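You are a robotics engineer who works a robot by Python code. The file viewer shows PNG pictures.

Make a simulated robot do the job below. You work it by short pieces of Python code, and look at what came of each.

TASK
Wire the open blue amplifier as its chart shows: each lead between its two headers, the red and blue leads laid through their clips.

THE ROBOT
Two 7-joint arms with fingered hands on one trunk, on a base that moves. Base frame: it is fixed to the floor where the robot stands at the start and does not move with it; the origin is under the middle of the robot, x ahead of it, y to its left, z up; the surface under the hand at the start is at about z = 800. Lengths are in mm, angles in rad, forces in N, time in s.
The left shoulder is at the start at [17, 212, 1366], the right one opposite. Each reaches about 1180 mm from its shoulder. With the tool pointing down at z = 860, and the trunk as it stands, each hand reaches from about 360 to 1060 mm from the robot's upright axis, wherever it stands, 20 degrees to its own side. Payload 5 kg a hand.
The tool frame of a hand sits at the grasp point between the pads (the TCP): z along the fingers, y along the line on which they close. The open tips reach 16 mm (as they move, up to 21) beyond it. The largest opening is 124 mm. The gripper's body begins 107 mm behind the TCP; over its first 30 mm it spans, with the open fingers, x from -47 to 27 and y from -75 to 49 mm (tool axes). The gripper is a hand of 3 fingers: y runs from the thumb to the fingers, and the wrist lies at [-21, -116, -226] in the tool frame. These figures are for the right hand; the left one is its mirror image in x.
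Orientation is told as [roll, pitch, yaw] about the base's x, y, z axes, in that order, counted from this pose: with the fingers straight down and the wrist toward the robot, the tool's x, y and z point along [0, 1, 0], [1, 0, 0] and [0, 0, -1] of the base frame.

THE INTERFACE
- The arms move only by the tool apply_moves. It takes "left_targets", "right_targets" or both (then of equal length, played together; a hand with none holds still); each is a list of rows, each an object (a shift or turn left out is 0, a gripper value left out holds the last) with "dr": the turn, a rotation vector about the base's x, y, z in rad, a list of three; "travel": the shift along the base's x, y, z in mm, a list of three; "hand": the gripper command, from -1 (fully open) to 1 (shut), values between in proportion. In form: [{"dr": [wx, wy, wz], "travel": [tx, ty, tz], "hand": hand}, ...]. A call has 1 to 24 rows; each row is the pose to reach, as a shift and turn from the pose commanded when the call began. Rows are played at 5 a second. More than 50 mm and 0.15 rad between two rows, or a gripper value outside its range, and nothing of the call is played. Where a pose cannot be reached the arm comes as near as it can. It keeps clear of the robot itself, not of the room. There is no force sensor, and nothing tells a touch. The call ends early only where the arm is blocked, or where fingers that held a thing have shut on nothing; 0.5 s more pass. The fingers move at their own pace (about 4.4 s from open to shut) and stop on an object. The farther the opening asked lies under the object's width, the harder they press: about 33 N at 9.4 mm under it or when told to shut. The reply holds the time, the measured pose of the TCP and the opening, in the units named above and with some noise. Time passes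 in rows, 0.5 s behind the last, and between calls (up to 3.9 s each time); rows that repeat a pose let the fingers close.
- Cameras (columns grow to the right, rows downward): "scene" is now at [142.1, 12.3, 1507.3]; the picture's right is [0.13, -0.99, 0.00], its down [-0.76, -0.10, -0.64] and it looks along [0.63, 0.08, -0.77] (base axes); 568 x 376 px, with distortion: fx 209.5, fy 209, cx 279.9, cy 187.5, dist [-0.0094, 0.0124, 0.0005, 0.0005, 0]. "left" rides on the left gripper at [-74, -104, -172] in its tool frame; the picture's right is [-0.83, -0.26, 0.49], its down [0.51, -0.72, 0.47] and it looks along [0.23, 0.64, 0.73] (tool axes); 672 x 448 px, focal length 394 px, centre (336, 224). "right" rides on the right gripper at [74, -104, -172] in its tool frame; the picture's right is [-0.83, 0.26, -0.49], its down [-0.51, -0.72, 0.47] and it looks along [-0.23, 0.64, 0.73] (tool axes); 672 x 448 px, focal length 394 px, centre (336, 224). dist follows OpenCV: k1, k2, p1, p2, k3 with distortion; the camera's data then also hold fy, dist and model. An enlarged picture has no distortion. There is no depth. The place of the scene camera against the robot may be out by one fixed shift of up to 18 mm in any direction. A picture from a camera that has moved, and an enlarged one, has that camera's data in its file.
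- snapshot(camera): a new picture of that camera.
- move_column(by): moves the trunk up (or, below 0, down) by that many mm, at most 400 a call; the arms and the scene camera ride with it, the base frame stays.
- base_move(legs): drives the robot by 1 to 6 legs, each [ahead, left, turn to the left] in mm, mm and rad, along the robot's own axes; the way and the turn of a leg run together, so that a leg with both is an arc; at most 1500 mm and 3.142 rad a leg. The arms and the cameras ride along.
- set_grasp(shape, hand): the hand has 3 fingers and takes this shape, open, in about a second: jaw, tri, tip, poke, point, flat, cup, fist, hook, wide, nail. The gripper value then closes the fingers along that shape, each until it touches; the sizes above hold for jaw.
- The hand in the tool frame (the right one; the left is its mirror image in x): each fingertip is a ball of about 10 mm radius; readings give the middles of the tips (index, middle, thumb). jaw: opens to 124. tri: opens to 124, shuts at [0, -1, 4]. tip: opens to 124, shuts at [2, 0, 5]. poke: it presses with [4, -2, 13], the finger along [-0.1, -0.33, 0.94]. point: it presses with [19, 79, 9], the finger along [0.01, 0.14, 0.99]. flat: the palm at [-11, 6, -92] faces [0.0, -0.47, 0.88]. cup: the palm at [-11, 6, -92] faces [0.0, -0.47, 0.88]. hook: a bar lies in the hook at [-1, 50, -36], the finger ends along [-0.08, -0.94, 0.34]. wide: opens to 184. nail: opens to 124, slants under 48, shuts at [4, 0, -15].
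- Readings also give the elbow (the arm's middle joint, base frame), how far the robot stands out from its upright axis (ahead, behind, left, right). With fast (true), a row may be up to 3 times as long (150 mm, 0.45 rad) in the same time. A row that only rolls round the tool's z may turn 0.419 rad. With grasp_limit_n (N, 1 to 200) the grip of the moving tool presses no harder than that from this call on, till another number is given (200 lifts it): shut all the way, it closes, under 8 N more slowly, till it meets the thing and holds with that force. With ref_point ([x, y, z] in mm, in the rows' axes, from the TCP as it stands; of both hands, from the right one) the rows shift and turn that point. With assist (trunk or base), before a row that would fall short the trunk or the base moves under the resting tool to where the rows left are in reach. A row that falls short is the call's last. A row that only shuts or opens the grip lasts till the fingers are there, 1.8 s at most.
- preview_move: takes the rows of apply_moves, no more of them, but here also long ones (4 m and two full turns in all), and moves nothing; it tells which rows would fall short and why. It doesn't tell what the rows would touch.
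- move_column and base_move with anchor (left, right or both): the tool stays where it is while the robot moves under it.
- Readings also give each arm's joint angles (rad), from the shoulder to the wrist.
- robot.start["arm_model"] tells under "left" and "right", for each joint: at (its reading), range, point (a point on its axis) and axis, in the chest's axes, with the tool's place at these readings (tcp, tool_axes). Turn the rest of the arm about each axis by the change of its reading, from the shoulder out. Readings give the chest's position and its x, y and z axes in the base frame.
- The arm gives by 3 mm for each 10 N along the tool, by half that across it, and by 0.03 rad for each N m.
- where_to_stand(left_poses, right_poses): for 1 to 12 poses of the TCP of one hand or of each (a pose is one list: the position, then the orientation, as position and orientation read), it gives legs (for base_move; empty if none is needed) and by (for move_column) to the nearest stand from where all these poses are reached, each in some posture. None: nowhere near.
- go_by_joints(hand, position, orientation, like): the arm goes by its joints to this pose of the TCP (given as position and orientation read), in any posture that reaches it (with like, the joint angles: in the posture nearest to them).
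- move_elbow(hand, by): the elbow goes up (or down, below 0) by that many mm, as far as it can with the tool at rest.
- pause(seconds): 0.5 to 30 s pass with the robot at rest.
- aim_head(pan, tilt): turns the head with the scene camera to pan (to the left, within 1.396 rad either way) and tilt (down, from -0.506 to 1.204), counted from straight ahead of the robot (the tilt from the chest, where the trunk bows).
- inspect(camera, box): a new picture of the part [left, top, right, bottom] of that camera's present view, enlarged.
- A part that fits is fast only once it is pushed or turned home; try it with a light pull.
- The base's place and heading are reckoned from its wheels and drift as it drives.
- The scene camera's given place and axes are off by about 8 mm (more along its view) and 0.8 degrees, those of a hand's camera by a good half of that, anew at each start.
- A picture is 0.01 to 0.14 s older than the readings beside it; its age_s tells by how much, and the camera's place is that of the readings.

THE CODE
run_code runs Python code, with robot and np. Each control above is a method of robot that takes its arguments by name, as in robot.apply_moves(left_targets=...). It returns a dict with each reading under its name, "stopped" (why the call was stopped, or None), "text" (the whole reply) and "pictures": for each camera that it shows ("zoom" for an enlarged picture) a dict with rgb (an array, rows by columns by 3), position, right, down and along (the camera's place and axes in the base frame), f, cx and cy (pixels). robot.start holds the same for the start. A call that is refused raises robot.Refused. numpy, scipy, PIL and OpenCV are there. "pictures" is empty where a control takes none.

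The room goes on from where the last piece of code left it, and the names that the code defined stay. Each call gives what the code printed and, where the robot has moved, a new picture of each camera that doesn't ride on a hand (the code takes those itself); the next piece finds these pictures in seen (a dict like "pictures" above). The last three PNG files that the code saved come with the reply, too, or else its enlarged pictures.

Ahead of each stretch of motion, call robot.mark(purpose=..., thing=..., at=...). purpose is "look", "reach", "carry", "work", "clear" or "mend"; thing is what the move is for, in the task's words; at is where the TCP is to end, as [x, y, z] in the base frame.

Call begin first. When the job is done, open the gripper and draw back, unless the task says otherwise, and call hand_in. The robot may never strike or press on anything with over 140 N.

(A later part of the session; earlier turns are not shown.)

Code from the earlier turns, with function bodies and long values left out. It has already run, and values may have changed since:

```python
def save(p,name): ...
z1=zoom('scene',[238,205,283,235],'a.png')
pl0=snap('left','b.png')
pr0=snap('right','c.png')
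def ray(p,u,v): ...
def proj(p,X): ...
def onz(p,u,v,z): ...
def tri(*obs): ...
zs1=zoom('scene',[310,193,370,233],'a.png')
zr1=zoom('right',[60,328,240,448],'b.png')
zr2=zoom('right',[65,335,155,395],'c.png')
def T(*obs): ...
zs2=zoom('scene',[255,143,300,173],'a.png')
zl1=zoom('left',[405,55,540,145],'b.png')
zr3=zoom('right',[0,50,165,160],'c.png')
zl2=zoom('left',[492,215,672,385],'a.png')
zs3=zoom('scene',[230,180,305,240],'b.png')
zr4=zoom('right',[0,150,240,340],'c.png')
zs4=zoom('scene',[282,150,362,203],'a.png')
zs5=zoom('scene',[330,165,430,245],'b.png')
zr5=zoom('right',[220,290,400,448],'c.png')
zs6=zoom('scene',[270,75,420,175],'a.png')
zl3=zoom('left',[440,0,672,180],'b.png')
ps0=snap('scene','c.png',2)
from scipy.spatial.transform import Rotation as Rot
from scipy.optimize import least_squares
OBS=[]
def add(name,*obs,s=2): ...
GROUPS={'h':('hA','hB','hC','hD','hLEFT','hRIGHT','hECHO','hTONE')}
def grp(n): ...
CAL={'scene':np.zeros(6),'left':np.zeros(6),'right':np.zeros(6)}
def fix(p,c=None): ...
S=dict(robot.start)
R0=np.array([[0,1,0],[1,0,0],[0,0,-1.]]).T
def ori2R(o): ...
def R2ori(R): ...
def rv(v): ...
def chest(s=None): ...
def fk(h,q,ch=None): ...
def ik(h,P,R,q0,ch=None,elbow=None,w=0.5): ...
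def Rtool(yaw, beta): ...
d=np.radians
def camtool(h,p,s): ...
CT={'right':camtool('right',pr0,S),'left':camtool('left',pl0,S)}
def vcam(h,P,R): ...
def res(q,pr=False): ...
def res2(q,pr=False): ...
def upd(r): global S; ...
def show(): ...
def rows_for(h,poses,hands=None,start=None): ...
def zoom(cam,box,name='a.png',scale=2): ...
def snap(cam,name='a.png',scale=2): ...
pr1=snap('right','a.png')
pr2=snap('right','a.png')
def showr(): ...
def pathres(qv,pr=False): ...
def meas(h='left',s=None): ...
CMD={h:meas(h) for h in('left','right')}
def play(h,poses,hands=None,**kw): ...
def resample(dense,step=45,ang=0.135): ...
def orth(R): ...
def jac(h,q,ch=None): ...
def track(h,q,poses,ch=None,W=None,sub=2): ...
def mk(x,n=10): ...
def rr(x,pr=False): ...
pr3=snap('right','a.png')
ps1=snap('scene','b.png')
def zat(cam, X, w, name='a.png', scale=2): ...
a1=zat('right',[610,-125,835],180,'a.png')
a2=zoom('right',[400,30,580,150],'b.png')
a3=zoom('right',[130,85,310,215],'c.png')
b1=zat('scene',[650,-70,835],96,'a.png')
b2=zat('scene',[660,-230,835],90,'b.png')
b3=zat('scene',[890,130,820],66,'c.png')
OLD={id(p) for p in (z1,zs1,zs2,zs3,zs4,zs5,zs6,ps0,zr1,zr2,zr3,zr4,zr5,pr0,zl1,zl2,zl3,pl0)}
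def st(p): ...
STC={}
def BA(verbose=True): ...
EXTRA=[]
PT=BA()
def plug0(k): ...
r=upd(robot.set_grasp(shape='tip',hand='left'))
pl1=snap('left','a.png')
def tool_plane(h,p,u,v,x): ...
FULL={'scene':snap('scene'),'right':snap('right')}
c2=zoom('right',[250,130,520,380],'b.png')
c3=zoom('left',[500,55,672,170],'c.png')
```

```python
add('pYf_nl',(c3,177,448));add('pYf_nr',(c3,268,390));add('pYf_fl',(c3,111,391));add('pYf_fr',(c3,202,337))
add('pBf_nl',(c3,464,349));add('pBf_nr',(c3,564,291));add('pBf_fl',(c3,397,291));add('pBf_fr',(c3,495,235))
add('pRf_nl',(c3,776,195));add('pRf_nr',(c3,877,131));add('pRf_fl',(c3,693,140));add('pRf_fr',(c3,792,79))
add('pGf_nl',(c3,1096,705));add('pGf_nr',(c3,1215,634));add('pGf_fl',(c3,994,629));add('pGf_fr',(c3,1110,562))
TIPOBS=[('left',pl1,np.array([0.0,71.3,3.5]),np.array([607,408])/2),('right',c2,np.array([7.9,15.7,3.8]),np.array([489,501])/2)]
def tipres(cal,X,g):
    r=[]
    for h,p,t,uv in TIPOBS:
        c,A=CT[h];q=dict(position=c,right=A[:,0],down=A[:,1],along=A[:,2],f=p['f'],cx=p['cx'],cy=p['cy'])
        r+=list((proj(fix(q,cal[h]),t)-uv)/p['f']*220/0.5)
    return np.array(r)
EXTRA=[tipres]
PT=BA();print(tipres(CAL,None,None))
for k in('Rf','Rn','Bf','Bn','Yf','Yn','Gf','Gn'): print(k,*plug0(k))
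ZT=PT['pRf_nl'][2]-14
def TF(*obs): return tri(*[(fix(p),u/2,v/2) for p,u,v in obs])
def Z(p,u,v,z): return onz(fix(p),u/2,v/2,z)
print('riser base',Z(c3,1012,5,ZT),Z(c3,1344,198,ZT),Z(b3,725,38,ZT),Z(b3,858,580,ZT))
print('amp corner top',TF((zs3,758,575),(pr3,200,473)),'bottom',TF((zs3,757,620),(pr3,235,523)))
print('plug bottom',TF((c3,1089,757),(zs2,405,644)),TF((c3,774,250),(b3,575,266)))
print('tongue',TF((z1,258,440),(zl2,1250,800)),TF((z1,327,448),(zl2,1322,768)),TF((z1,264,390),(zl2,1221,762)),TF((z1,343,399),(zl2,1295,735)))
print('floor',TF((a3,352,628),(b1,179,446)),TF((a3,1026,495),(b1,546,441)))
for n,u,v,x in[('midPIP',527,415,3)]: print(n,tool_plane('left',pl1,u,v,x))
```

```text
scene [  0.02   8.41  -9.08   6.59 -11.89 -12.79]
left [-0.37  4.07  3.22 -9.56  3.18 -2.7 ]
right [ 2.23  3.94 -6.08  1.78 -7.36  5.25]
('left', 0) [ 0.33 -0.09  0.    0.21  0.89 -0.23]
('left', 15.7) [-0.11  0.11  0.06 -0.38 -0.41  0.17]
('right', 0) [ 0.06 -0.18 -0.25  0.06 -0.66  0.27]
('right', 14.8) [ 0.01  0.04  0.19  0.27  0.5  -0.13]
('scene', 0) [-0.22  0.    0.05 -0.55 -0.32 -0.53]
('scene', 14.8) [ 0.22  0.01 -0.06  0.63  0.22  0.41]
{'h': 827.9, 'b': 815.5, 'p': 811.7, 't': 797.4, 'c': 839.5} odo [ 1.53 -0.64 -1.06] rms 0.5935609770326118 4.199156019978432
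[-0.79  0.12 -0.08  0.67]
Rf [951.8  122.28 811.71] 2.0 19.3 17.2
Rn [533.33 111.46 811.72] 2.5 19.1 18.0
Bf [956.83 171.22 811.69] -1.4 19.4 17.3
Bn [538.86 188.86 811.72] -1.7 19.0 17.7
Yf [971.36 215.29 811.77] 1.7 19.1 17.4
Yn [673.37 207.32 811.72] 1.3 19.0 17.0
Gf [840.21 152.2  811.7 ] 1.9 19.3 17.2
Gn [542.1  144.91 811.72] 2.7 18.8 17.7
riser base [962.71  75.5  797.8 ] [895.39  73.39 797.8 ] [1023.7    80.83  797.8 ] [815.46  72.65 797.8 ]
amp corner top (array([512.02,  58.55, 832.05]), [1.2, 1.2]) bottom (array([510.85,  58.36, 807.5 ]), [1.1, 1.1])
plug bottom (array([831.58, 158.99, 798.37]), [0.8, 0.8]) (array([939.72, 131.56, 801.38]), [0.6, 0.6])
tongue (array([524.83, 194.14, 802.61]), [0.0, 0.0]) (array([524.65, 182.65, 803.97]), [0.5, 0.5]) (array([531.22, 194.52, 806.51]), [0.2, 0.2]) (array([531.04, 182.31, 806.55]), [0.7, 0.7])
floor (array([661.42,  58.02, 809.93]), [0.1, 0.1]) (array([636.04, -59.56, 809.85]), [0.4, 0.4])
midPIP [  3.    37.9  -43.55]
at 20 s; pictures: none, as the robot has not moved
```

```python
from scipy.interpolate import PchipInterpolator
dLR=PT['hLEFT']-PT['hRIGHT'];YAW=float(np.arctan2(-dLR[0],dLR[1]));print('amp yaw',np.degrees(YAW))
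for n in GROUPS['h']: print(n,PT[n])
PIN=np.array([-1.,0,4.5])
def pose(v):
    # v = pinch point x,y,z, yaw (deg), lean (deg)[, roll about the tool's x (deg)]
    R=Rtool(d(v[3]),d(v[4]))
    if len(v)>5: R=R@rv([d(v[5]),0,0])
    return np.array(v[:3],float)-R@PIN,R
def unpose(P,R):
    M=R0.T@R;a=Rot.from_matrix(M).as_euler('ZYX')
    return np.r_[P+R@PIN,-np.degrees(a[0]),np.degrees(a[1]),np.degrees(a[2])]
def v6(v): return np.r_[v,0] if len(v)==5 else np.array(v,float)
def cur(): return unpose(*CMD['left'])
def path(wps,step=42,ang=0.135,start=None):
    V=np.array([cur() if start is None else v6(start)]+[v6(w) for w in wps])
    dl=np.sqrt(np.sum(np.diff(V[:,:3],axis=0)**2,1)+np.sum((np.diff(V[:,3:],axis=0)*4)**2,1))+1e-6
    t=np.r_[0,np.cumsum(dl)];f=PchipInterpolator(t,V)
    ts=np.unique(np.r_[np.linspace(0,t[-1],120),t])
    return resample([pose(f(s)) for s in ts],step,ang)
def boxes():
    O=PT['hLEFT']  # boxes in the amplifier's axes, from the LEFT slot
    return O,{'table':((-243,-362,-300),(297,258,ZT-O[2])),'floor':((-221,-352,-30),(81,82,-18)),'wallL':((-221,79,-30),(81,82,4)),'wallF':((-221,-352,-30),(-218,82,4)),'wallR':((-221,-352,-30),(81,-349,4)),
     'wallB':((78,-352,-30),(81,82,55)),'sinkL':((-70,46,-30),(60,74,40)),'sinkR':((-70,-344,-30),(60,-316,40)),'trafo':((-25,-180,-30),(65,-90,38)),'riser':((85,-352,-30),(297,83,42)),
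     'roomF':((300,-600,-800),(400,900,900)),'frame':((275,262,-800),(400,380,900)),'roomR':((-900,-500,-800),(400,-378,900))}
HS=np.array([(-1,21,4,10),(-2,28,-16,10),(-4,43,-39,11),(-6,41,-65,11),(-8,38,-92,12),(0,-21,4,10),(0,-33,-24,12),(0,-44,-60,14),(0,-40,-85,22),(13,-3,-50,10),(14,16,-42,10),(15,42,-44,11),(16,38,-92,12),
  (5,20,-110,27),(5,-10,-130,30),(10,-45,-150,35),(15,-75,-180,45),(21,-116,-226,62),(-74,-104,-172,24),(-45,-104,-190,16)],float)
def clear(P,R,pts=None):
    X=P+HS[:,:3]@R.T;rad=HS[:,3]
    if pts is not None:
        X=np.vstack([X]+[pts[3]+(pts[5]-pts[3])*s for s in(0,.25,.5,.7,.85)]);rad=np.r_[rad,85,70,85,85,70]
    O,B=boxes();L=(X-O)@rv([0,0,YAW]);out={}
    for n,(lo,hi) in B.items():
        q=np.maximum(lo-L,L-hi);dd=np.linalg.norm(np.maximum(q,0),axis=1)+np.minimum(q.max(1),0)-rad;out[n]=(dd.min(),int(dd.argmin()))
    a=np.array([98,0,38.]);e=np.array([.475,0,.88]);s=np.clip((L-a)@e,0,300);C=a+s[:,None]*e;C[:,1]=np.clip(L[:,1],-345,77)
    dd=np.linalg.norm(L-C,axis=1)-rad;out['chart']=(dd.min(),int(dd.argmin()))
    return sorted((round(float(v[0])),n,v[1]) for n,v in out.items())[:2]
def check(ps,q=None,every=2,pr=True):
    qs=track('left',S['left_joint angles'] if q is None else q,ps)
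    for i,(q,(P,R)) in enumerate(zip(qs,ps)):
        p,r,pts,_=fk('left',q)
        if pr and (i%every==every-1 or i==len(ps)-1): print(i,unpose(P,R).round().astype(int),q,pts[3].round().astype(int),'err',round(np.linalg.norm(p-P),1),clear(P,R,pts))
    return qs[-1]
CMD['left']=meas('left');print(cur())
Y0=-90+np.degrees(YAW)
ps=path([(925,150,870,-108,45)]);q=check(ps,every=3)
seq=[[(952,126,808,-108,45)],[(952,132,808,Y0,45)],[(900,135,990,Y0,25),(700,20,1040,Y0,-20),(570,-132,900,Y0,-45),(568,-132,840,Y0,-45)],[(590,-100,930,Y0,-45),(590,112,900,Y0,-35),(590,112,808,Y0,-35)],[(620,90,930,Y0,0),(733,-13,900,Y0,55),(733,-13,840,Y0,55)]]
s0=(925,150,870,-108,45)
for w in seq:
    print();q=check(path(w,start=s0),q,every=4);s0=w[-1]
```

```text
amp yaw 1.694422077873211
hA [ 566.15 -132.43  827.98]
hB [ 626.34 -130.38  827.9 ]
hC [ 567.42 -176.45  827.97]
hD [ 627.58 -174.58  827.95]
hLEFT [733.12 -13.7  827.95]
hRIGHT [ 741.12 -284.32  827.91]
hECHO [ 570.91 -294.59  827.97]
hTONE [562.66 -13.93 827.91]
[ 679.3   454.   1090.      0.23    0.      0.  ]
2 [ 725  397 1049  -20    8    0] [ 0.66  0.9  -0.4   2.13  0.78 -1.44  0.29] [ 292  678 1108] err 0.0 [(219, 'frame', 11), (242, 'roomF', 11)]
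5 [ 771  340 1007  -40   17    0] [ 0.74  0.81 -0.56  2.02  0.76 -1.29 -0.06] [ 329  646 1092] err 0.0 [(183, 'frame', 11), (208, 'roomF', 11)]
8 [818 283 966 -61  25   0] [ 0.8   0.74 -0.69  1.88  0.81 -1.1  -0.44] [ 358  617 1081] err 0.0 [(157, 'frame', 11), (160, 'table', 0)]
11 [864 226 925 -81  34   0] [ 0.86  0.67 -0.81  1.71  0.99 -0.9  -0.92] [ 386  587 1075] err 0.0 [(105, 'chart', 2), (118, 'table', 0)]
14 [ 910  169  884 -101   42    0] [ 0.91  0.56 -0.87  1.45  1.36 -0.79 -1.6 ] [ 420  543 1070] err 0.0 [(55, 'chart', 11), (63, 'riser', 2)]
15 [ 925  150  870 -108   45    0] [ 0.93  0.5  -0.87  1.33  1.5  -0.82 -1.86] [ 433  518 1064] err 0.0 [(43, 'riser', 2), (48, 'chart', 11)]

1 [ 952  126  808 -108   45    0] [ 0.93  0.38 -0.86  1.11  1.55 -0.79 -2.04] [ 449  464 1050] err 0.0 [(1, 'table', 0), (7, 'riser', 11)]

2 [952 132 808 -88  45   0] [ 0.88  0.41 -0.91  1.28  1.04 -0.57 -1.35] [ 429  477 1036] err 0.0 [(1, 'table', 0), (2, 'riser', 2)]

3 [918 135 965 -88  31   0] [ 1.04  0.48 -0.87  1.5   1.12 -1.   -1.05] [ 467  510 1098] err 0.0 [(13, 'chart', 2), (93, 'riser', 0)]
7 [ 803   92 1027  -88    1    0] [ 1.14  0.44 -0.86  1.54  1.38 -1.41 -0.72] [ 499  490 1129] err 0.0 [(89, 'chart', 0), (129, 'frame', 17)]
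11 [ 674   -5 1034  -88  -25    0] [ 1.1   0.3  -0.89  1.55  1.58 -1.56 -0.37] [ 505  428 1101] err 0.0 [(152, 'chart', 17), (157, 'sinkL', 5)]
15 [ 587 -111  953  -88  -42    0] [ 0.97  0.14 -0.98  1.42  1.62 -1.51 -0.28] [ 476  348 1044] err 0.0 [(120, 'chart', 17), (127, 'trafo', 11)]
18 [ 568 -132  840  -88  -45    0] [ 0.88  0.08 -1.03  1.22  1.59 -1.44 -0.44] [ 447  318 1012] err 0.0 [(20, 'floor', 5), (32, 'table', 5)]

3 [590 -37 927 -88 -43   0] [ 0.92  0.25 -0.95  1.46  1.66 -1.54 -0.35] [ 456  403 1033] err 0.0 [(89, 'sinkL', 6), (102, 'chart', 17)]
7 [590 112 890 -88 -35   0] [ 0.83  0.51 -0.88  1.62  1.65 -1.54 -0.52] [ 402  521 1037] err 0.0 [(50, 'sinkL', 11), (54, 'wallL', 0)]
9 [590 112 808 -88 -35   0] [ 0.78  0.47 -0.91  1.48  1.6  -1.49 -0.66] [ 389  505 1017] err 0.0 [(-2, 'wallL', 11), (0, 'table', 5)]

3 [613  95 925 -88  -6   0] [ 0.84  0.59 -0.89  1.93  1.31 -1.34 -0.52] [ 392  554 1052] err 0.0 [(66, 'sinkL', 0), (84, 'wallL', 0)]
7 [660  55 927 -88  23   0] [ 0.79  0.57 -0.96  2.07  0.82 -1.14 -0.54] [ 380  543 1035] err 0.0 [(49, 'sinkL', 0), (86, 'wallL', 5)]
11 [726  -6 910 -88  52   0] [ 0.69  0.45 -1.03  1.99  0.21 -0.86 -0.6 ] [354 491 986] err 0.0 [(36, 'sinkL', 5), (79, 'trafo', 2)]
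13 [733 -13 840 -88  55   0] [ 0.61  0.42 -1.04  1.85  0.08 -0.7  -0.6 ] [325 476 963] err 0.0 [(-4, 'sinkL', 7), (20, 'floor', 0)]
at 20 s; pictures: none, as the robot has not moved
```

```python
def go(wps,hand=None,step=42,ang=0.135,**kw):
    ps=path(wps,step,ang)
    hs=hand if isinstance(hand,list) else [hand]*len(ps)
    for i in range(0,len(ps),24):
        r=play('left',ps[i:i+24],hs[i:i+24],**kw)
        if r['stopped']: break
    stat();return r
def tips(s=None):
    s=s or S;P,R=meas('left',s);return P+np.array(s['left_fingertips'])@R.T
def stat():
    print('t',S['t'],S['stopped'],'cmd',cur(),'meas',unpose(*meas()),'w',S['left_width'],'tips',S['left_fingertips'],'q',S['left_joint angles'],'elb',S['left_elbow'])
robot.mark(purpose='reach',thing='far plug of the red lead',at=[950,128,811])
print(robot.preview_move(left_targets=rows_for('left',path([(930,140,855,-108,45)]),start=CMD['left']))['text'])
go([(930,140,855,-108,45)],hand=0.53)
def views():
    FULL['scene']=snap('scene','s.png');FULL['right']=snap('right','r.png')
views()
d0=snap('left','a.png');d1=zat('left',[945,150,825],200,'b.png');d2=zat('scene',[930,140,840],80,'c.png')
print(tips())
```

```text
every row is in reach
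left fingertips at the last pose, as now bent (base frame): [[907.0, 72.0, 859.0], [899.0, 154.0, 910.0], [951.0, 209.0, 859.0]]
t 24.6 None cmd [ 930.  140.  855. -108.   45.    0.] meas [ 929.94  140.72  857.61 -107.49   44.92   -0.49] w 28.8 tips [[-1.5, 23.9, 4.2], [13.4, -4.3, -56.9], [-0.1, -25.9, 3.6]] q [0.927, 0.476, -0.873, 1.293, 1.508, -0.803, -1.887] elb [437.8, 506.1, 1060.9]
[[922.09 118.14 857.61]
 [899.79 155.27 911.23]
 [937.88 165.38 858.72]]
at 25 s; pictures: scene, a.png, b.png, c.png
```

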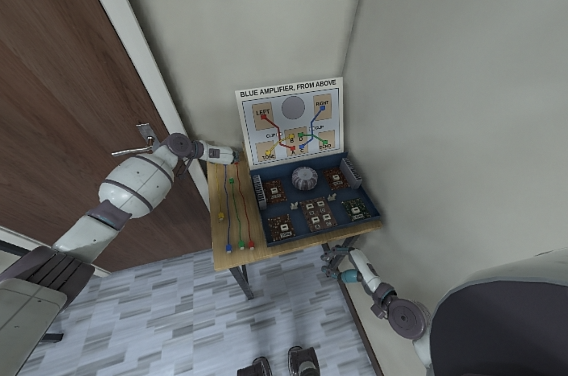

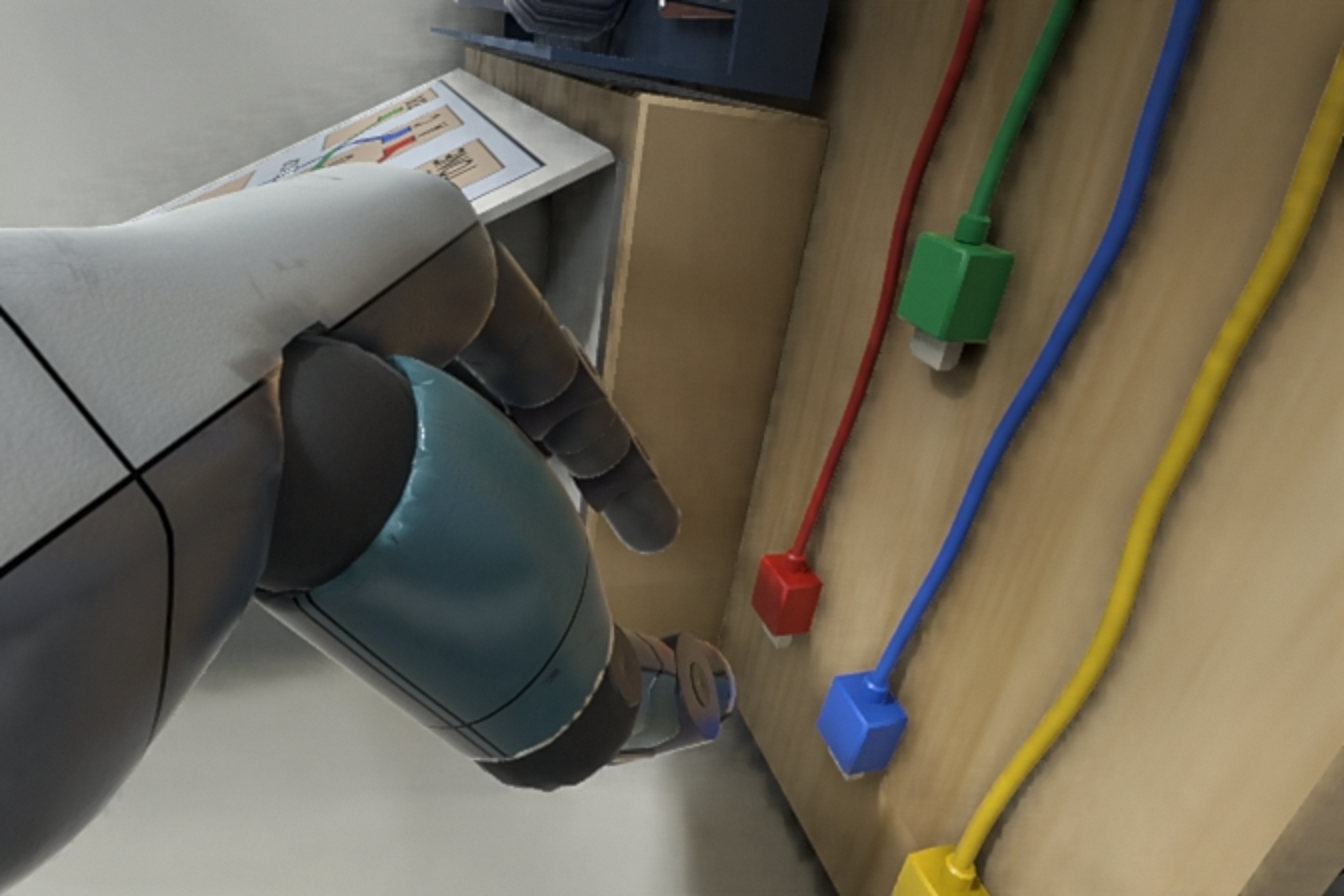

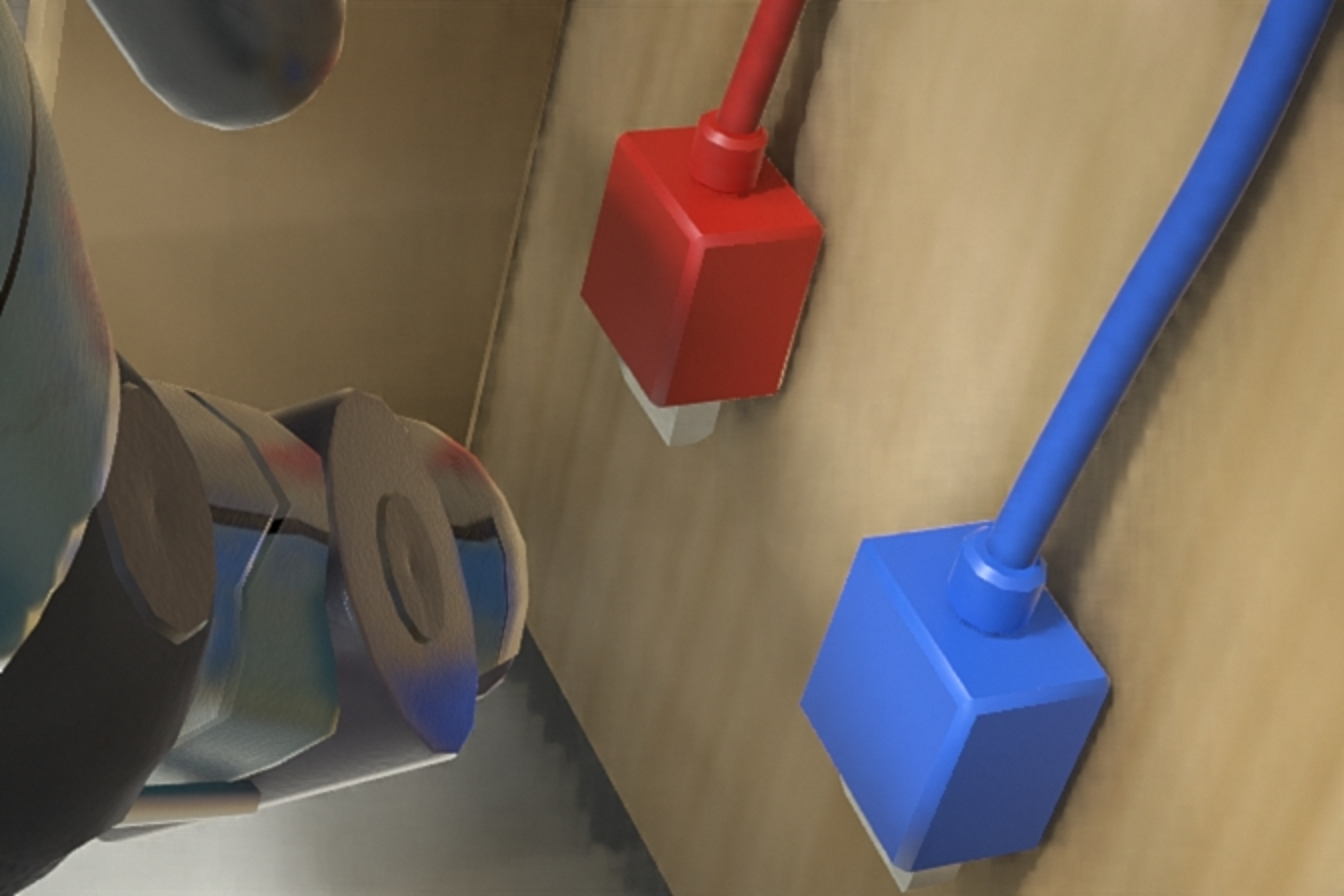

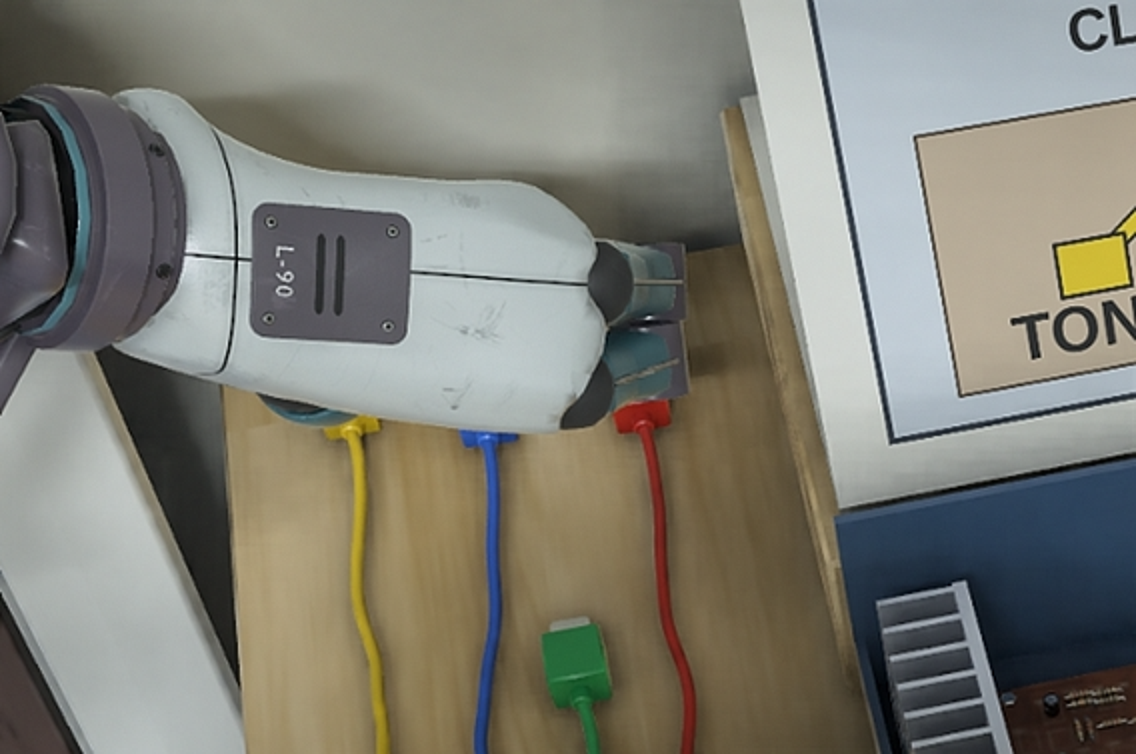

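```python
def hand_of(p,h='left'):
    c,A=CT[h];R=orth(np.column_stack([p['right'],p['down'],p['along']])@A.T);return p['position']-R@c,R
r=robot.snapshot(camera='left');print(r.keys(),r['text'])
print(unpose(*hand_of(d0)),unpose(*hand_of(d1)),unpose(*hand_of(r['pictures']['left'])),CT['left'])
e1=zat('left',[945,150,825],200,'a.png')
e2=zoom('left',[390,85,570,205],'b.png')
```

```text
dict_keys(['stopped', 'text', 'taken', 'pictures']) taken
[ 930.56  141.06  859.24 -107.77   44.85   -0.22] [ 930.56  141.06  859.24 -107.77   44.85   -0.22] [ 930.56  141.06  859.24 -107.77   44.85   -0.22] (array([ -74.47, -103.77, -170.92]), array([[-0.83,  0.51,  0.23],
       [-0.26, -0.72,  0.64],
       [ 0.49,  0.47,  0.73]]))
at 25 s; pictures: a.png, b.png
```

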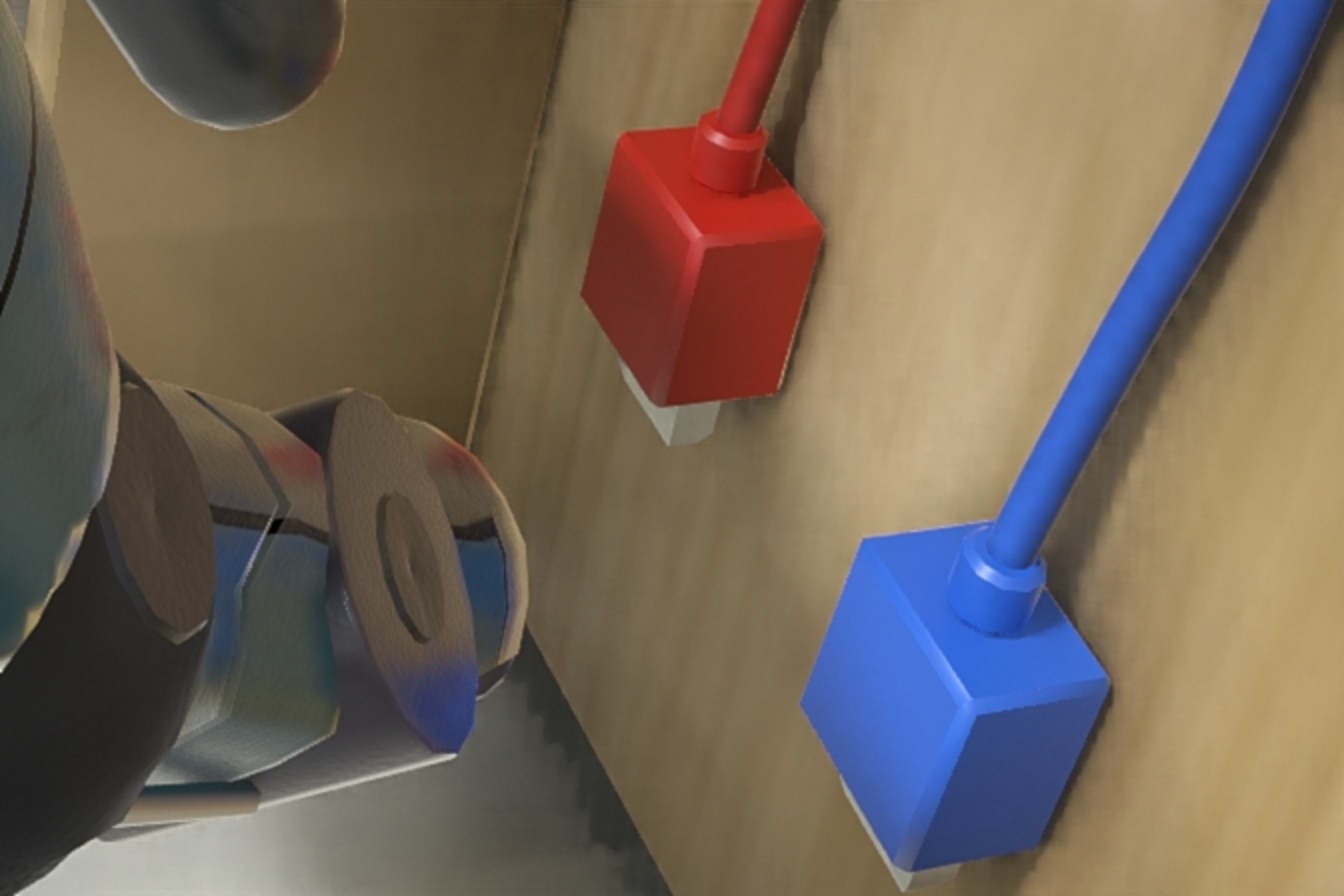

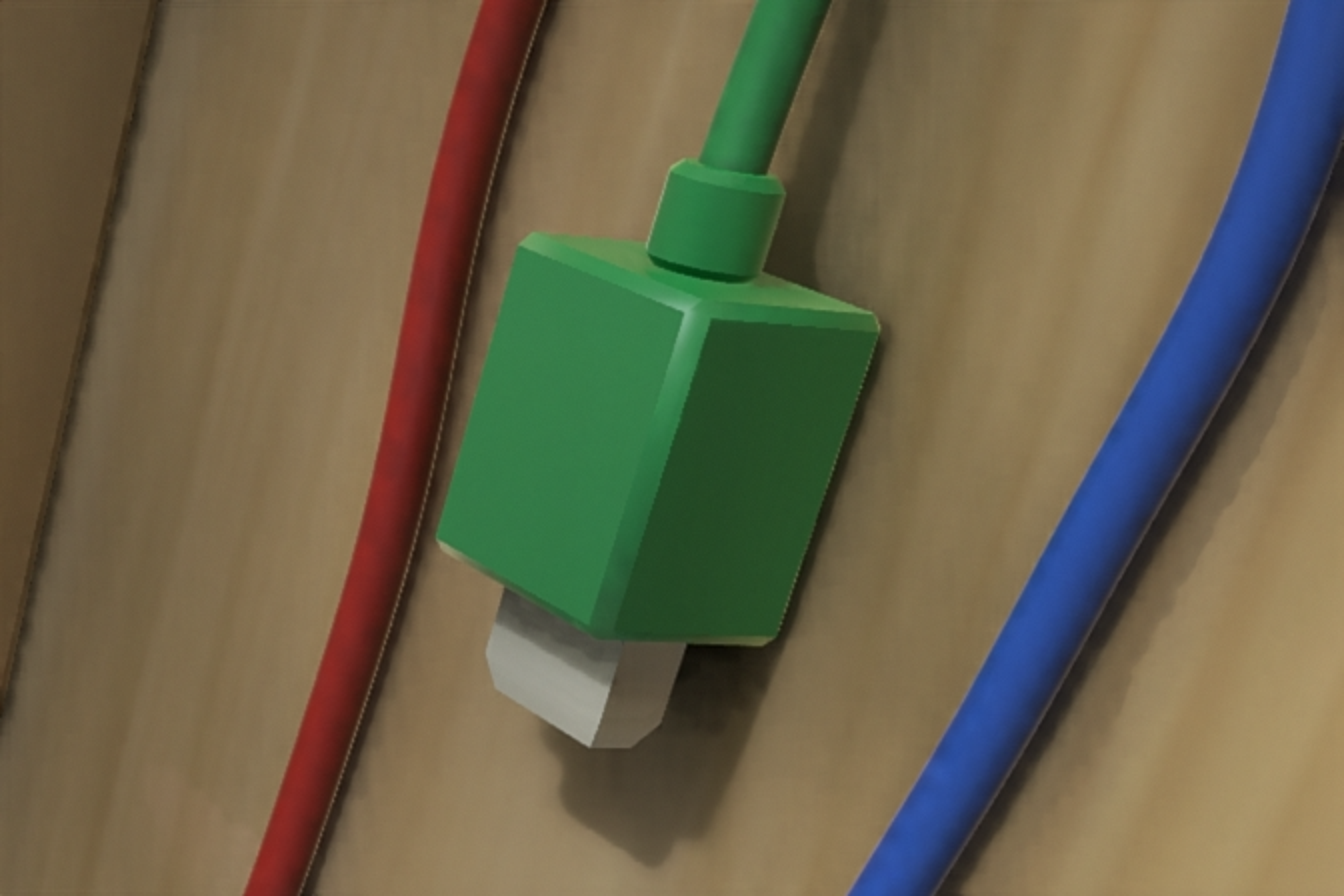

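```python
pe=fix(e2)
def dimres(x):
    C=x[:3];R=rv(x[3:6]);L,H,c,tw,th,tl,ts,tc=x[6:];W=18
    M=[((-L/2+c,-W/2+c,H/2),(518,248)),((-L/2+c,W/2-c,H/2),(683,312)),((L/2-c,W/2-c,H/2),(589,626)),((L/2-c,-W/2+c,H/2),(437,540)),
       ((-L/2+c,W/2,H/2-c),(711,320)),((-L/2+c,W/2,-H/2+c),(879,332)),((L/2-c,W/2,-H/2+c),(777,637)),
       ((L/2+ts,tw/2,th/2),(603,727)),((L/2+ts,-tw/2,th/2),(486,654)),((L/2+ts,tw/2,-th/2),(661,724)),
       ((L/2+tl,tw/2-tc,th/2-tc),(591,747)),((L/2+tl,tw/2-tc,-th/2+tc),(633,747)),((L/2+tl,-tw/2+tc,th/2-tc),(495,688)),((-L/2,-W/2+c,H/2-c),(534,232)),((-L/2,W/2-c,-H/2+c),(873,312))]
    return np.concatenate([proj(pe,C+R@m)*2-u for m,u in M])
s=least_squares(dimres,[840,152,805,0,0,0.03,20,14,.8,12,5,9,7,1]);print(s.x,np.degrees(s.x[3:6]),np.abs(s.fun).max())
print('slot',[Z(zr1,u,v,828) for u,v in[(505,511),(606,548),(579,598),(478,558),(510,518),(598,551),(576,591),(486,556)]])
for p in(pl0,pl1,d0): print(camtool('left',p,p.get('S',robot.start))[0])
for p in(pr0,pr1,pr2,pr3,c2): print(camtool('right',p,p.get('S',robot.start))[0])
```

```text
[841.16 148.53 805.56  -0.01  -0.     0.03  20.71  14.48   1.    12.14
   4.72   7.9    6.     0.83] [-0.83 -0.04  1.54] 2.9590468514522854
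slot [array([ 630.78, -124.81,  828.  ]), array([ 631.44, -139.3 ,  828.  ]), array([ 624.62, -139.5 ,  828.  ]), array([ 624.36, -124.95,  828.  ]), array([ 630.24, -125.89,  828.  ]), array([ 630.72, -138.55,  828.  ]), array([ 625.25, -138.67,  828.  ]), array([ 624.95, -125.74,  828.  ])]
[ -74.47 -103.77 -170.92]
[ -73.58 -104.1  -173.9 ]
[ -72.4  -104.34 -171.94]
[  74.41 -104.28 -173.8 ]
[  74.42 -104.7  -171.9 ]
[  73.15 -103.17 -172.12]
[  74.08 -106.73 -171.82]
[  74.51 -105.17 -172.06]
at 25 s; pictures: none, as the robot has not moved
```

```python
for h,pp,c in(('left',(pl0,pl1,d0),[-73.8,-104,-172.1]),('right',(pr0,pr1,pr2,pr3,c2),[73.8,-104,-172.1])):
    A=orth(np.mean([camtool(h,p,p.get('S',robot.start))[1] for p in pp],axis=0));CT[h]=(np.array(c),A)
for k,p,L in[('Rf',e1,[(620,134),(697,240),(657,407),(581,294)]),('Bf',e1,[(863,538),(969,707),(905,871),(800,705)]),('Gf',e2,[(524,239),(697,308),(602,636),(437,545)])]:
    for s_,u in zip(('nr','nl','fl','fr'),L): add(f'p{k}_{s_}',(p,*u))
add('chart_bl',(d0,544,165));add('chart_tone',(d0,504,168))
TIPOBS.append(('left',e1,np.array([-1.5,23.9,4.2]),np.array([230,13])/2))
def BA(verbose=True):
    names=sorted({o[0] for o in OBS});G=['h','b','p','t','c'];g0={'h':828,'b':815,'p':812,'t':798,'c':840}
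    X0=[]
    for n in names:
        ob=[(fix(o[1]),o[2],o[3]) for o in OBS if o[0]==n]
        X0.append(PT[n] if n in PT else tri(*ob)[0] if len(ob)>1 else onz(*ob[0],g0[grp(n)]))
    cams=['scene','left','right'];sts=sorted({st(o[1]) for o in OBS});ns=len(sts)
    pics={id(o[1]):o[1] for o in OBS};idx={n:i for i,n in enumerate(names)};X0=np.array(X0)
    D={k:(np.array([idx[o[0]] for o in OBS if id(o[1])==k]),np.array([o[2:] for o in OBS if id(o[1])==k])) for k in pics}
    SG={k:np.maximum(0.8,0.25*pics[k]['f']/np.linalg.norm(X0[D[k][0]]-pics[k]['position'],axis=1))[:,None] for k in pics}
    gi=np.array([idx[n] for n in names if grp(n)]);gg=np.array([G.index(grp(n)) for n in names if grp(n)])
    x0=np.r_[np.zeros(18),[g0[g] for g in G],np.zeros(3+6*ns),np.ravel(X0)];sc=np.array([1,1,1,.001,.001,.001])
    def res(x):
        cal={c:x[6*i:6*i+6]*sc for i,c in enumerate(cams)};so=x[26:26+6*ns].reshape(-1,6)
        X=x[26+6*ns:].reshape(-1,3);Xo=X@rv([0,0,x[25]/1000]).T+[x[23],x[24],0];r=[]
        for k,p in pics.items():
            q=fix(p,cal[p['cam']]+so[sts.index(st(p))]*sc);i,uv=D[k]
            r.append(((proj(q,(Xo if k in OLD else X)[i]).T-uv)/SG[k]).ravel())
        r.append((X[gi,2]-x[18:23][gg])/0.2)
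        r+=[x[:3]/10,x[3:6]/10,x[6:9]/3,x[9:12]/6,x[12:15]/3,x[15:18]/6,x[23:25]/3,x[25:26]/4,(so/np.array([.8,.8,.8,1.5,1.5,1.5])).ravel()]
        for f in EXTRA: r.append(f(cal,{n:X[i] for n,i in idx.items()},dict(zip(G,x[18:23]))))
        return np.concatenate(r)
    s=least_squares(res,x0,loss='soft_l1',f_scale=2);x=s.x
    for i,c in enumerate(cams): CAL[c]=x[6*i:6*i+6]*sc;print(c,x[6*i:6*i+6])
    for i,k in enumerate(sts):
        STC[k]=x[26+6*i:32+6*i]*sc
        if verbose: print(k,STC[k]/sc)
    print(dict(zip(G,x[18:23].round(1).tolist())),'odo',x[23:26],'rms',np.sqrt(np.mean(s.fun**2)),np.abs(s.fun).max())
    return dict(zip(names,x[26+6*ns:].reshape(-1,3)))
PT=BA();print(tipres(CAL,None,None))
for k in('Rf','Rn','Bf','Bn','Yf','Yn','Gf','Gn'): print(k,*plug0(k))
print(unpose(*hand_of(e1)),unpose(*hand_of(fix(e1,STC[st(e1)]))))
ZT=PT['pRf_nl'][2]-13.7
print('riser base',Z(d0,828,125,ZT),Z(d0,790,320,ZT),Z(d0,745,540,ZT),Z(c3,1012,5,ZT),Z(c3,1344,198,ZT),TF((d0,643,98),(zl3,858,390)))
```

```text
scene [ -0.67   8.7   -8.97   7.51 -10.55 -13.35]
left [-0.22  4.59  2.91 -8.66  4.59 -4.17]
right [ 1.98  3.46 -6.54  1.69 -6.17  4.65]
('left', 0) [ 0.44 -0.21 -0.05  0.62  0.28 -0.46]
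('left', 15.7) [-0.31 -0.07  0.3   0.15 -0.49  0.27]
('left', 24.6) [ 0.88 -0.47  0.14 -0.44  1.41 -0.03]
('right', 0) [ 0.4  -0.29 -0.68 -0.32 -0.73 -0.02]
('right', 14.8) [-0.29 -0.3   0.42  1.13  0.34  0.3 ]
('scene', 0) [-0.6  -0.11 -0.01 -0.84  0.11 -0.94]
('scene', 14.8) [ 0.6   0.16 -0.04  1.02 -0.32  0.67]
{'h': 829.2, 'b': 816.8, 'p': 812.9, 't': 798.6, 'c': 840.8} odo [ 1.35 -0.96 -0.77] rms 0.7061326169664814 5.199004936645153
[-0.62 -0.23  0.03  0.67 -0.21  1.13]
Rf [951.47 121.57 812.91] 2.2 19.2 17.3
Rn [533.32 111.05 812.87] 2.5 19.0 17.9
Bf [956.5  170.53 812.81] -1.4 19.4 17.3
Bn [538.84 188.27 812.87] -1.8 19.0 17.7
Yf [970.95 214.52 812.93] 1.8 19.1 17.4
Yn [673.14 206.64 812.88] 1.3 19.0 17.0
Gf [839.97 151.56 812.83] 1.9 19.3 17.2
Gn [542.07 144.42 812.87] 2.7 18.8 17.7
[ 930.9   140.6   858.34 -107.64   44.91   -0.39] [ 930.45  140.69  857.18 -107.68   44.86   -0.3 ]
riser base [816.81  66.04 799.37] [877.59  70.52 799.37] [963.79  75.29 799.37] [961.58  75.09 799.37] [894.37  73.   799.37] (array([816.24,  71.18, 860.22]), [0.2, 0.2])
at 25 s; pictures: none, as the robot has not moved
```

```python
P,R=meas()
for n,u,v,zt in[('idxPIP',690,390,-39),('idxPIP',684,325,-39),('midPIP',686,245,-44),('midPIP',686,315,-44)]:
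    o,dd=ray(fix(d2),u/2,v/2);o=R.T@(o-P);dd=R.T@dd;print(n,o+dd*(zt-o[2])/dd[2])
YAW=float(np.arctan2(-(PT['hLEFT']-PT['hRIGHT'])[0],(PT['hLEFT']-PT['hRIGHT'])[1]));Y0=-90+np.degrees(YAW);print(Y0)
w=[(957,124,828,-108,45),(958.5,123.3,809,-108,45)]
check(path(w,15))
go(w,step=15)
views()
d1=zat('left',[945,125,815],200,'b.png');d2=zat('scene',[930,120,840],80,'c.png');print(unpose(*hand_of(d1)),tips())
```

```text
idxPIP [-15.28  52.95 -39.  ]
idxPIP [  3.67  50.6  -39.  ]
midPIP [ 26.82  51.81 -44.  ]
midPIP [  6.57  52.4  -44.  ]
-88.28198790923047
1 [ 949  129  843 -108   45    0] [ 0.95  0.42 -0.87  1.2   1.52 -0.8  -1.95] [ 450  482 1061] err 0.0 [(13, 'riser', 2), (34, 'table', 0)]
3 [ 958  124  821 -108   45    0] [ 0.95  0.38 -0.87  1.12  1.54 -0.79 -2.02] [ 455  464 1057] err 0.0 [(5, 'riser', 11), (12, 'table', 0)]
4 [ 958  123  809 -108   45    0] [ 0.94  0.37 -0.86  1.09  1.56 -0.79 -2.05] [ 455  458 1053] err 0.0 [(0, 'table', 0), (5, 'riser', 11)]
t 26.2 None cmd [ 958.5  123.3  809.  -108.    45.    -0. ] meas [ 958.44  121.54  811.9  -108.06   44.75    0.  ] w 28.9 tips [[-0.7, 24.3, 5.4], [13.4, -4.3, -56.9], [-0.1, -25.9, 3.6]] q [0.941, 0.365, -0.857, 1.089, 1.546, -0.798, -2.04] elb [452.8, 456.3, 1053.3]
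[ 959.52  122.    811.19 -108.03   44.85    0.05] [[951.71  98.17 811.47]
 [928.4  135.86 865.64]
 [966.47 146.16 813.17]]
at 26 s; pictures: scene, r.png, b.png, c.png
```

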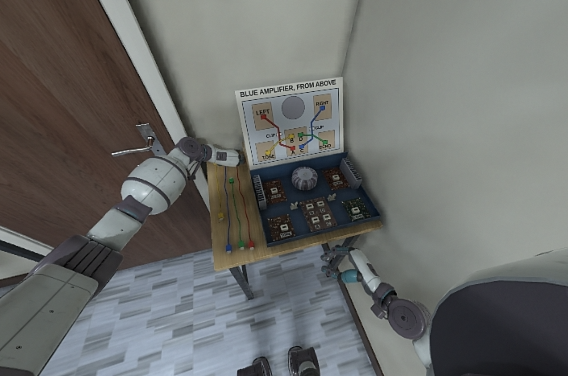

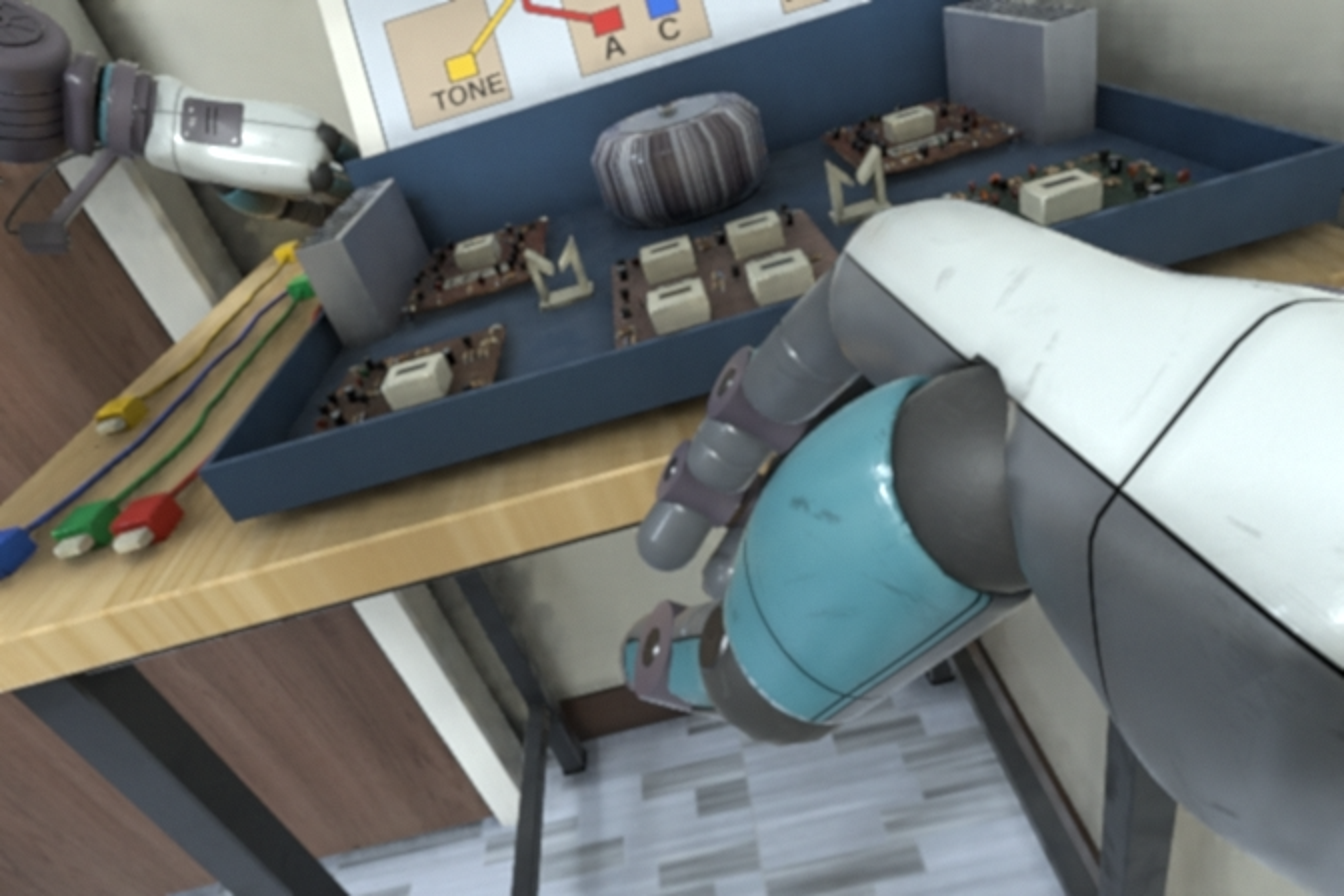

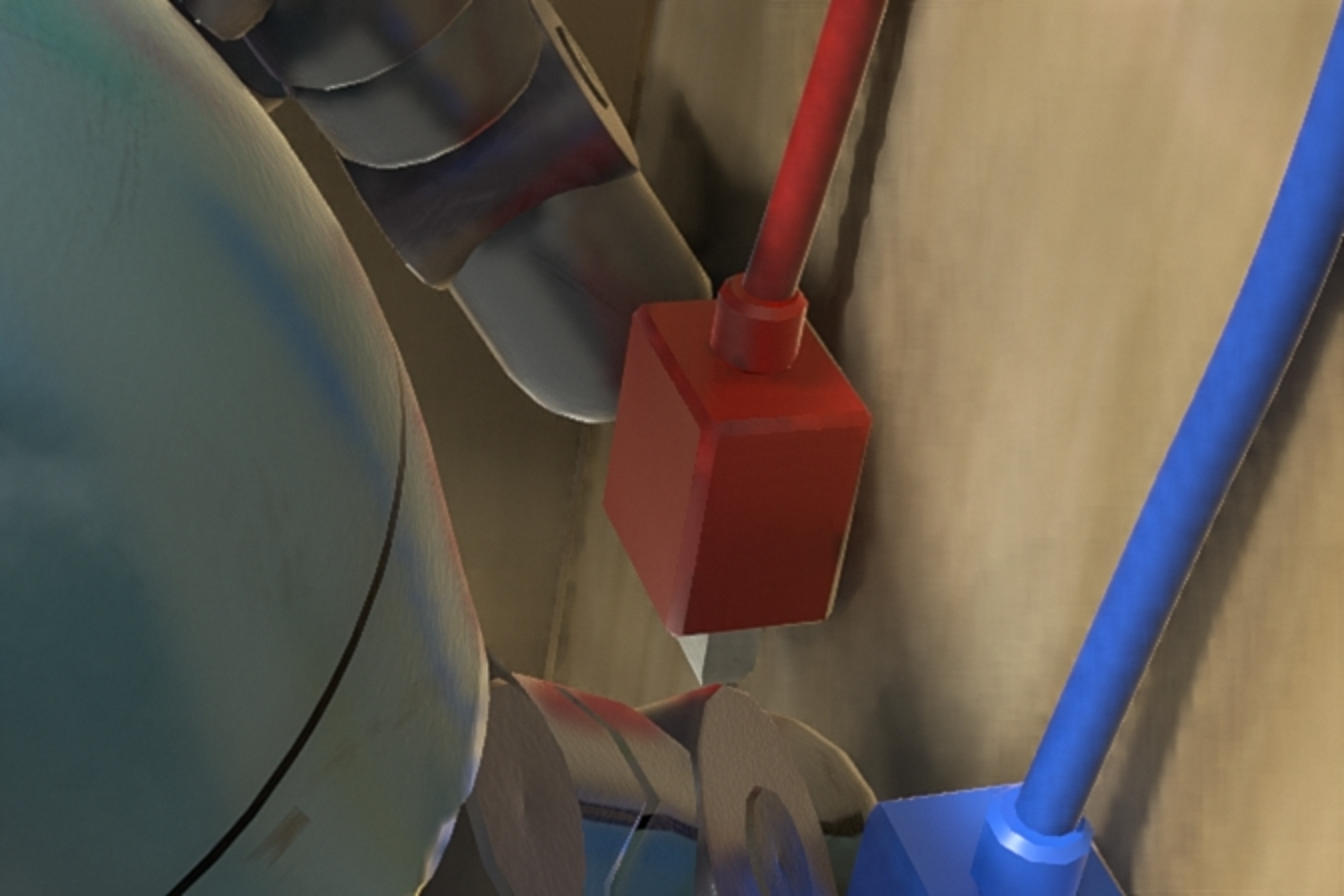

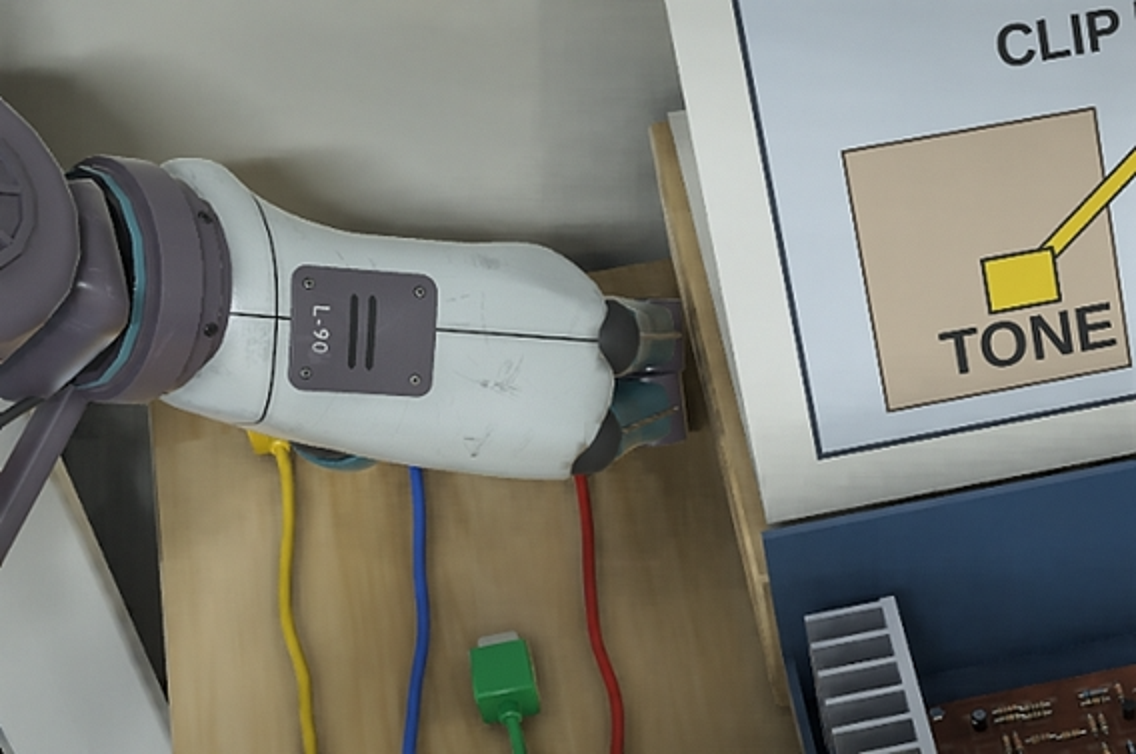

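```python
def corner(k):
    # k like '-++' body corner (t,w,n); 's+-' tongue shoulder (w,n); 't+-' tongue tip; 'boot'
    sg={'+':1,'-':-1,'0':0}
    if k=='boot': return np.array([-16.,0,0])
    if k[0]=='s': return np.array([16,6*sg[k[1]],2.3*sg[k[2]]])
    if k[0]=='t': return np.array([18,5.15*sg[k[1]],1.5*sg[k[2]]])
    return np.array([9.7,8.7,6.7])*[sg[c] for c in k]
def toolcam(p,h='left'):
    c,A=CT[h];return fix(dict(position=c,right=A[:,0],down=A[:,1],along=A[:,2],f=p['f'],cx=p['cx'],cy=p['cy'],cam=h,rgb=p['rgb']))
def fitplug(obs,C0,Rp0,prior=None):
    def res(x):
        C=x[:3];R=rv(x[3:])@Rp0;r=[]
        for p,dct in obs:
            for k,u in dct.items():
                X=C+R@corner(k);r+=list((proj(p,X)-np.array(u)/2)*np.linalg.norm(X-p['position'])/p['f']/0.25)
        if prior: r+=list(prior(C,R))
        return np.r_[r,x[3:]/0.5]
    s=least_squares(res,np.r_[C0,0,0,0]);print('fit rms mm',round(np.sqrt(np.mean(s.fun**2))*.25,2),'max',round(np.abs(s.fun).max()*.25,2))
    return s.x[:3],rv(s.x[3:])@Rp0
P,R=meas()
ob={'--+':(637,308),'-++':(709,428),'+++':(677,636),'+-+':(602,502),'-+-':(872,415),'++-':(831,620)}
C,Rp=fitplug([(fix(d1),ob)],[951,121,806],np.eye(3),lambda C,R:[(C[1]-121.6)/1]);print(C,np.degrees(Rot.from_matrix(Rp).as_rotvec()))
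Ph,Rh=hand_of(d1);print('tips in plug frame',(Ph+np.array([[-1,24,4.5],[0,-26,3.6]])@Rh.T-C)@Rp)
print(proj(toolcam(d1),[-1,24,4.8])*2)
```

```text
fit rms mm 0.16 max 0.32
[951.59 120.63 806.45] [-0.36  0.3   1.45]
tips in plug frame [[ -0.05 -21.49   4.59]
 [ 16.66  25.62   6.35]]
[596.83 320.33]
at 26 s; pictures: none, as the robot has not moved
```

```python
ps=path([(951.3,132.3,807.5,-88.3,45)],step=5,ang=0.1);print(len(ps));check(ps,every=1)
robot.mark(purpose='reach',thing='far plug of the red lead',at=ps[-1][0].tolist())
play('left',ps+[ps[-1]],[0.63]*len(ps)+[1],grasp_limit_n=25);stat()
views()
d1=zat('left',[950,130,810],200,'b.png');d2=zat('scene',[930,120,840],80,'c.png');print(unpose(*hand_of(d1)),tips())
```

```text
4
0 [ 957  126  809 -103   45    0] [ 0.92  0.39 -0.88  1.15  1.46 -0.72 -1.91] [ 446  466 1048] err 0.0 [(0, 'table', 0), (4, 'riser', 11)]
1 [955 128 808 -98  45   0] [ 0.91  0.4  -0.9   1.2   1.35 -0.65 -1.74] [ 440  473 1045] err 0.0 [(-1, 'table', 0), (4, 'riser', 11)]
2 [953 130 808 -93  45   0] [ 0.89  0.41 -0.91  1.24  1.21 -0.59 -1.55] [ 434  477 1042] err 0.0 [(-1, 'table', 0), (3, 'riser', 2)]
3 [951 132 808 -88  45   0] [ 0.87  0.41 -0.9   1.28  1.03 -0.57 -1.36] [ 427  476 1035] err 0.0 [(-2, 'table', 0), (3, 'riser', 2)]
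t 28.6 None cmd [951.3 132.3 807.5 -88.3  45.   -0. ] meas [950.37 130.03 811.81 -88.24  44.92  -0.57] w 18.7 tips [[-3.0, 16.6, 4.2], [12.0, -3.2, -70.7], [1.0, -15.3, 1.8]] q [0.869, 0.408, -0.894, 1.286, 1.044, -0.579, -1.365] elb [428.4, 478.4, 1037.6]
[949.57 131.91 810.82 -88.26  44.84  -0.39] [[949.14 113.39 810.72]
 [906.4  132.62 874.21]
 [949.51 145.34 815.02]]
at 29 s; pictures: scene, r.png, b.png, c.png
```

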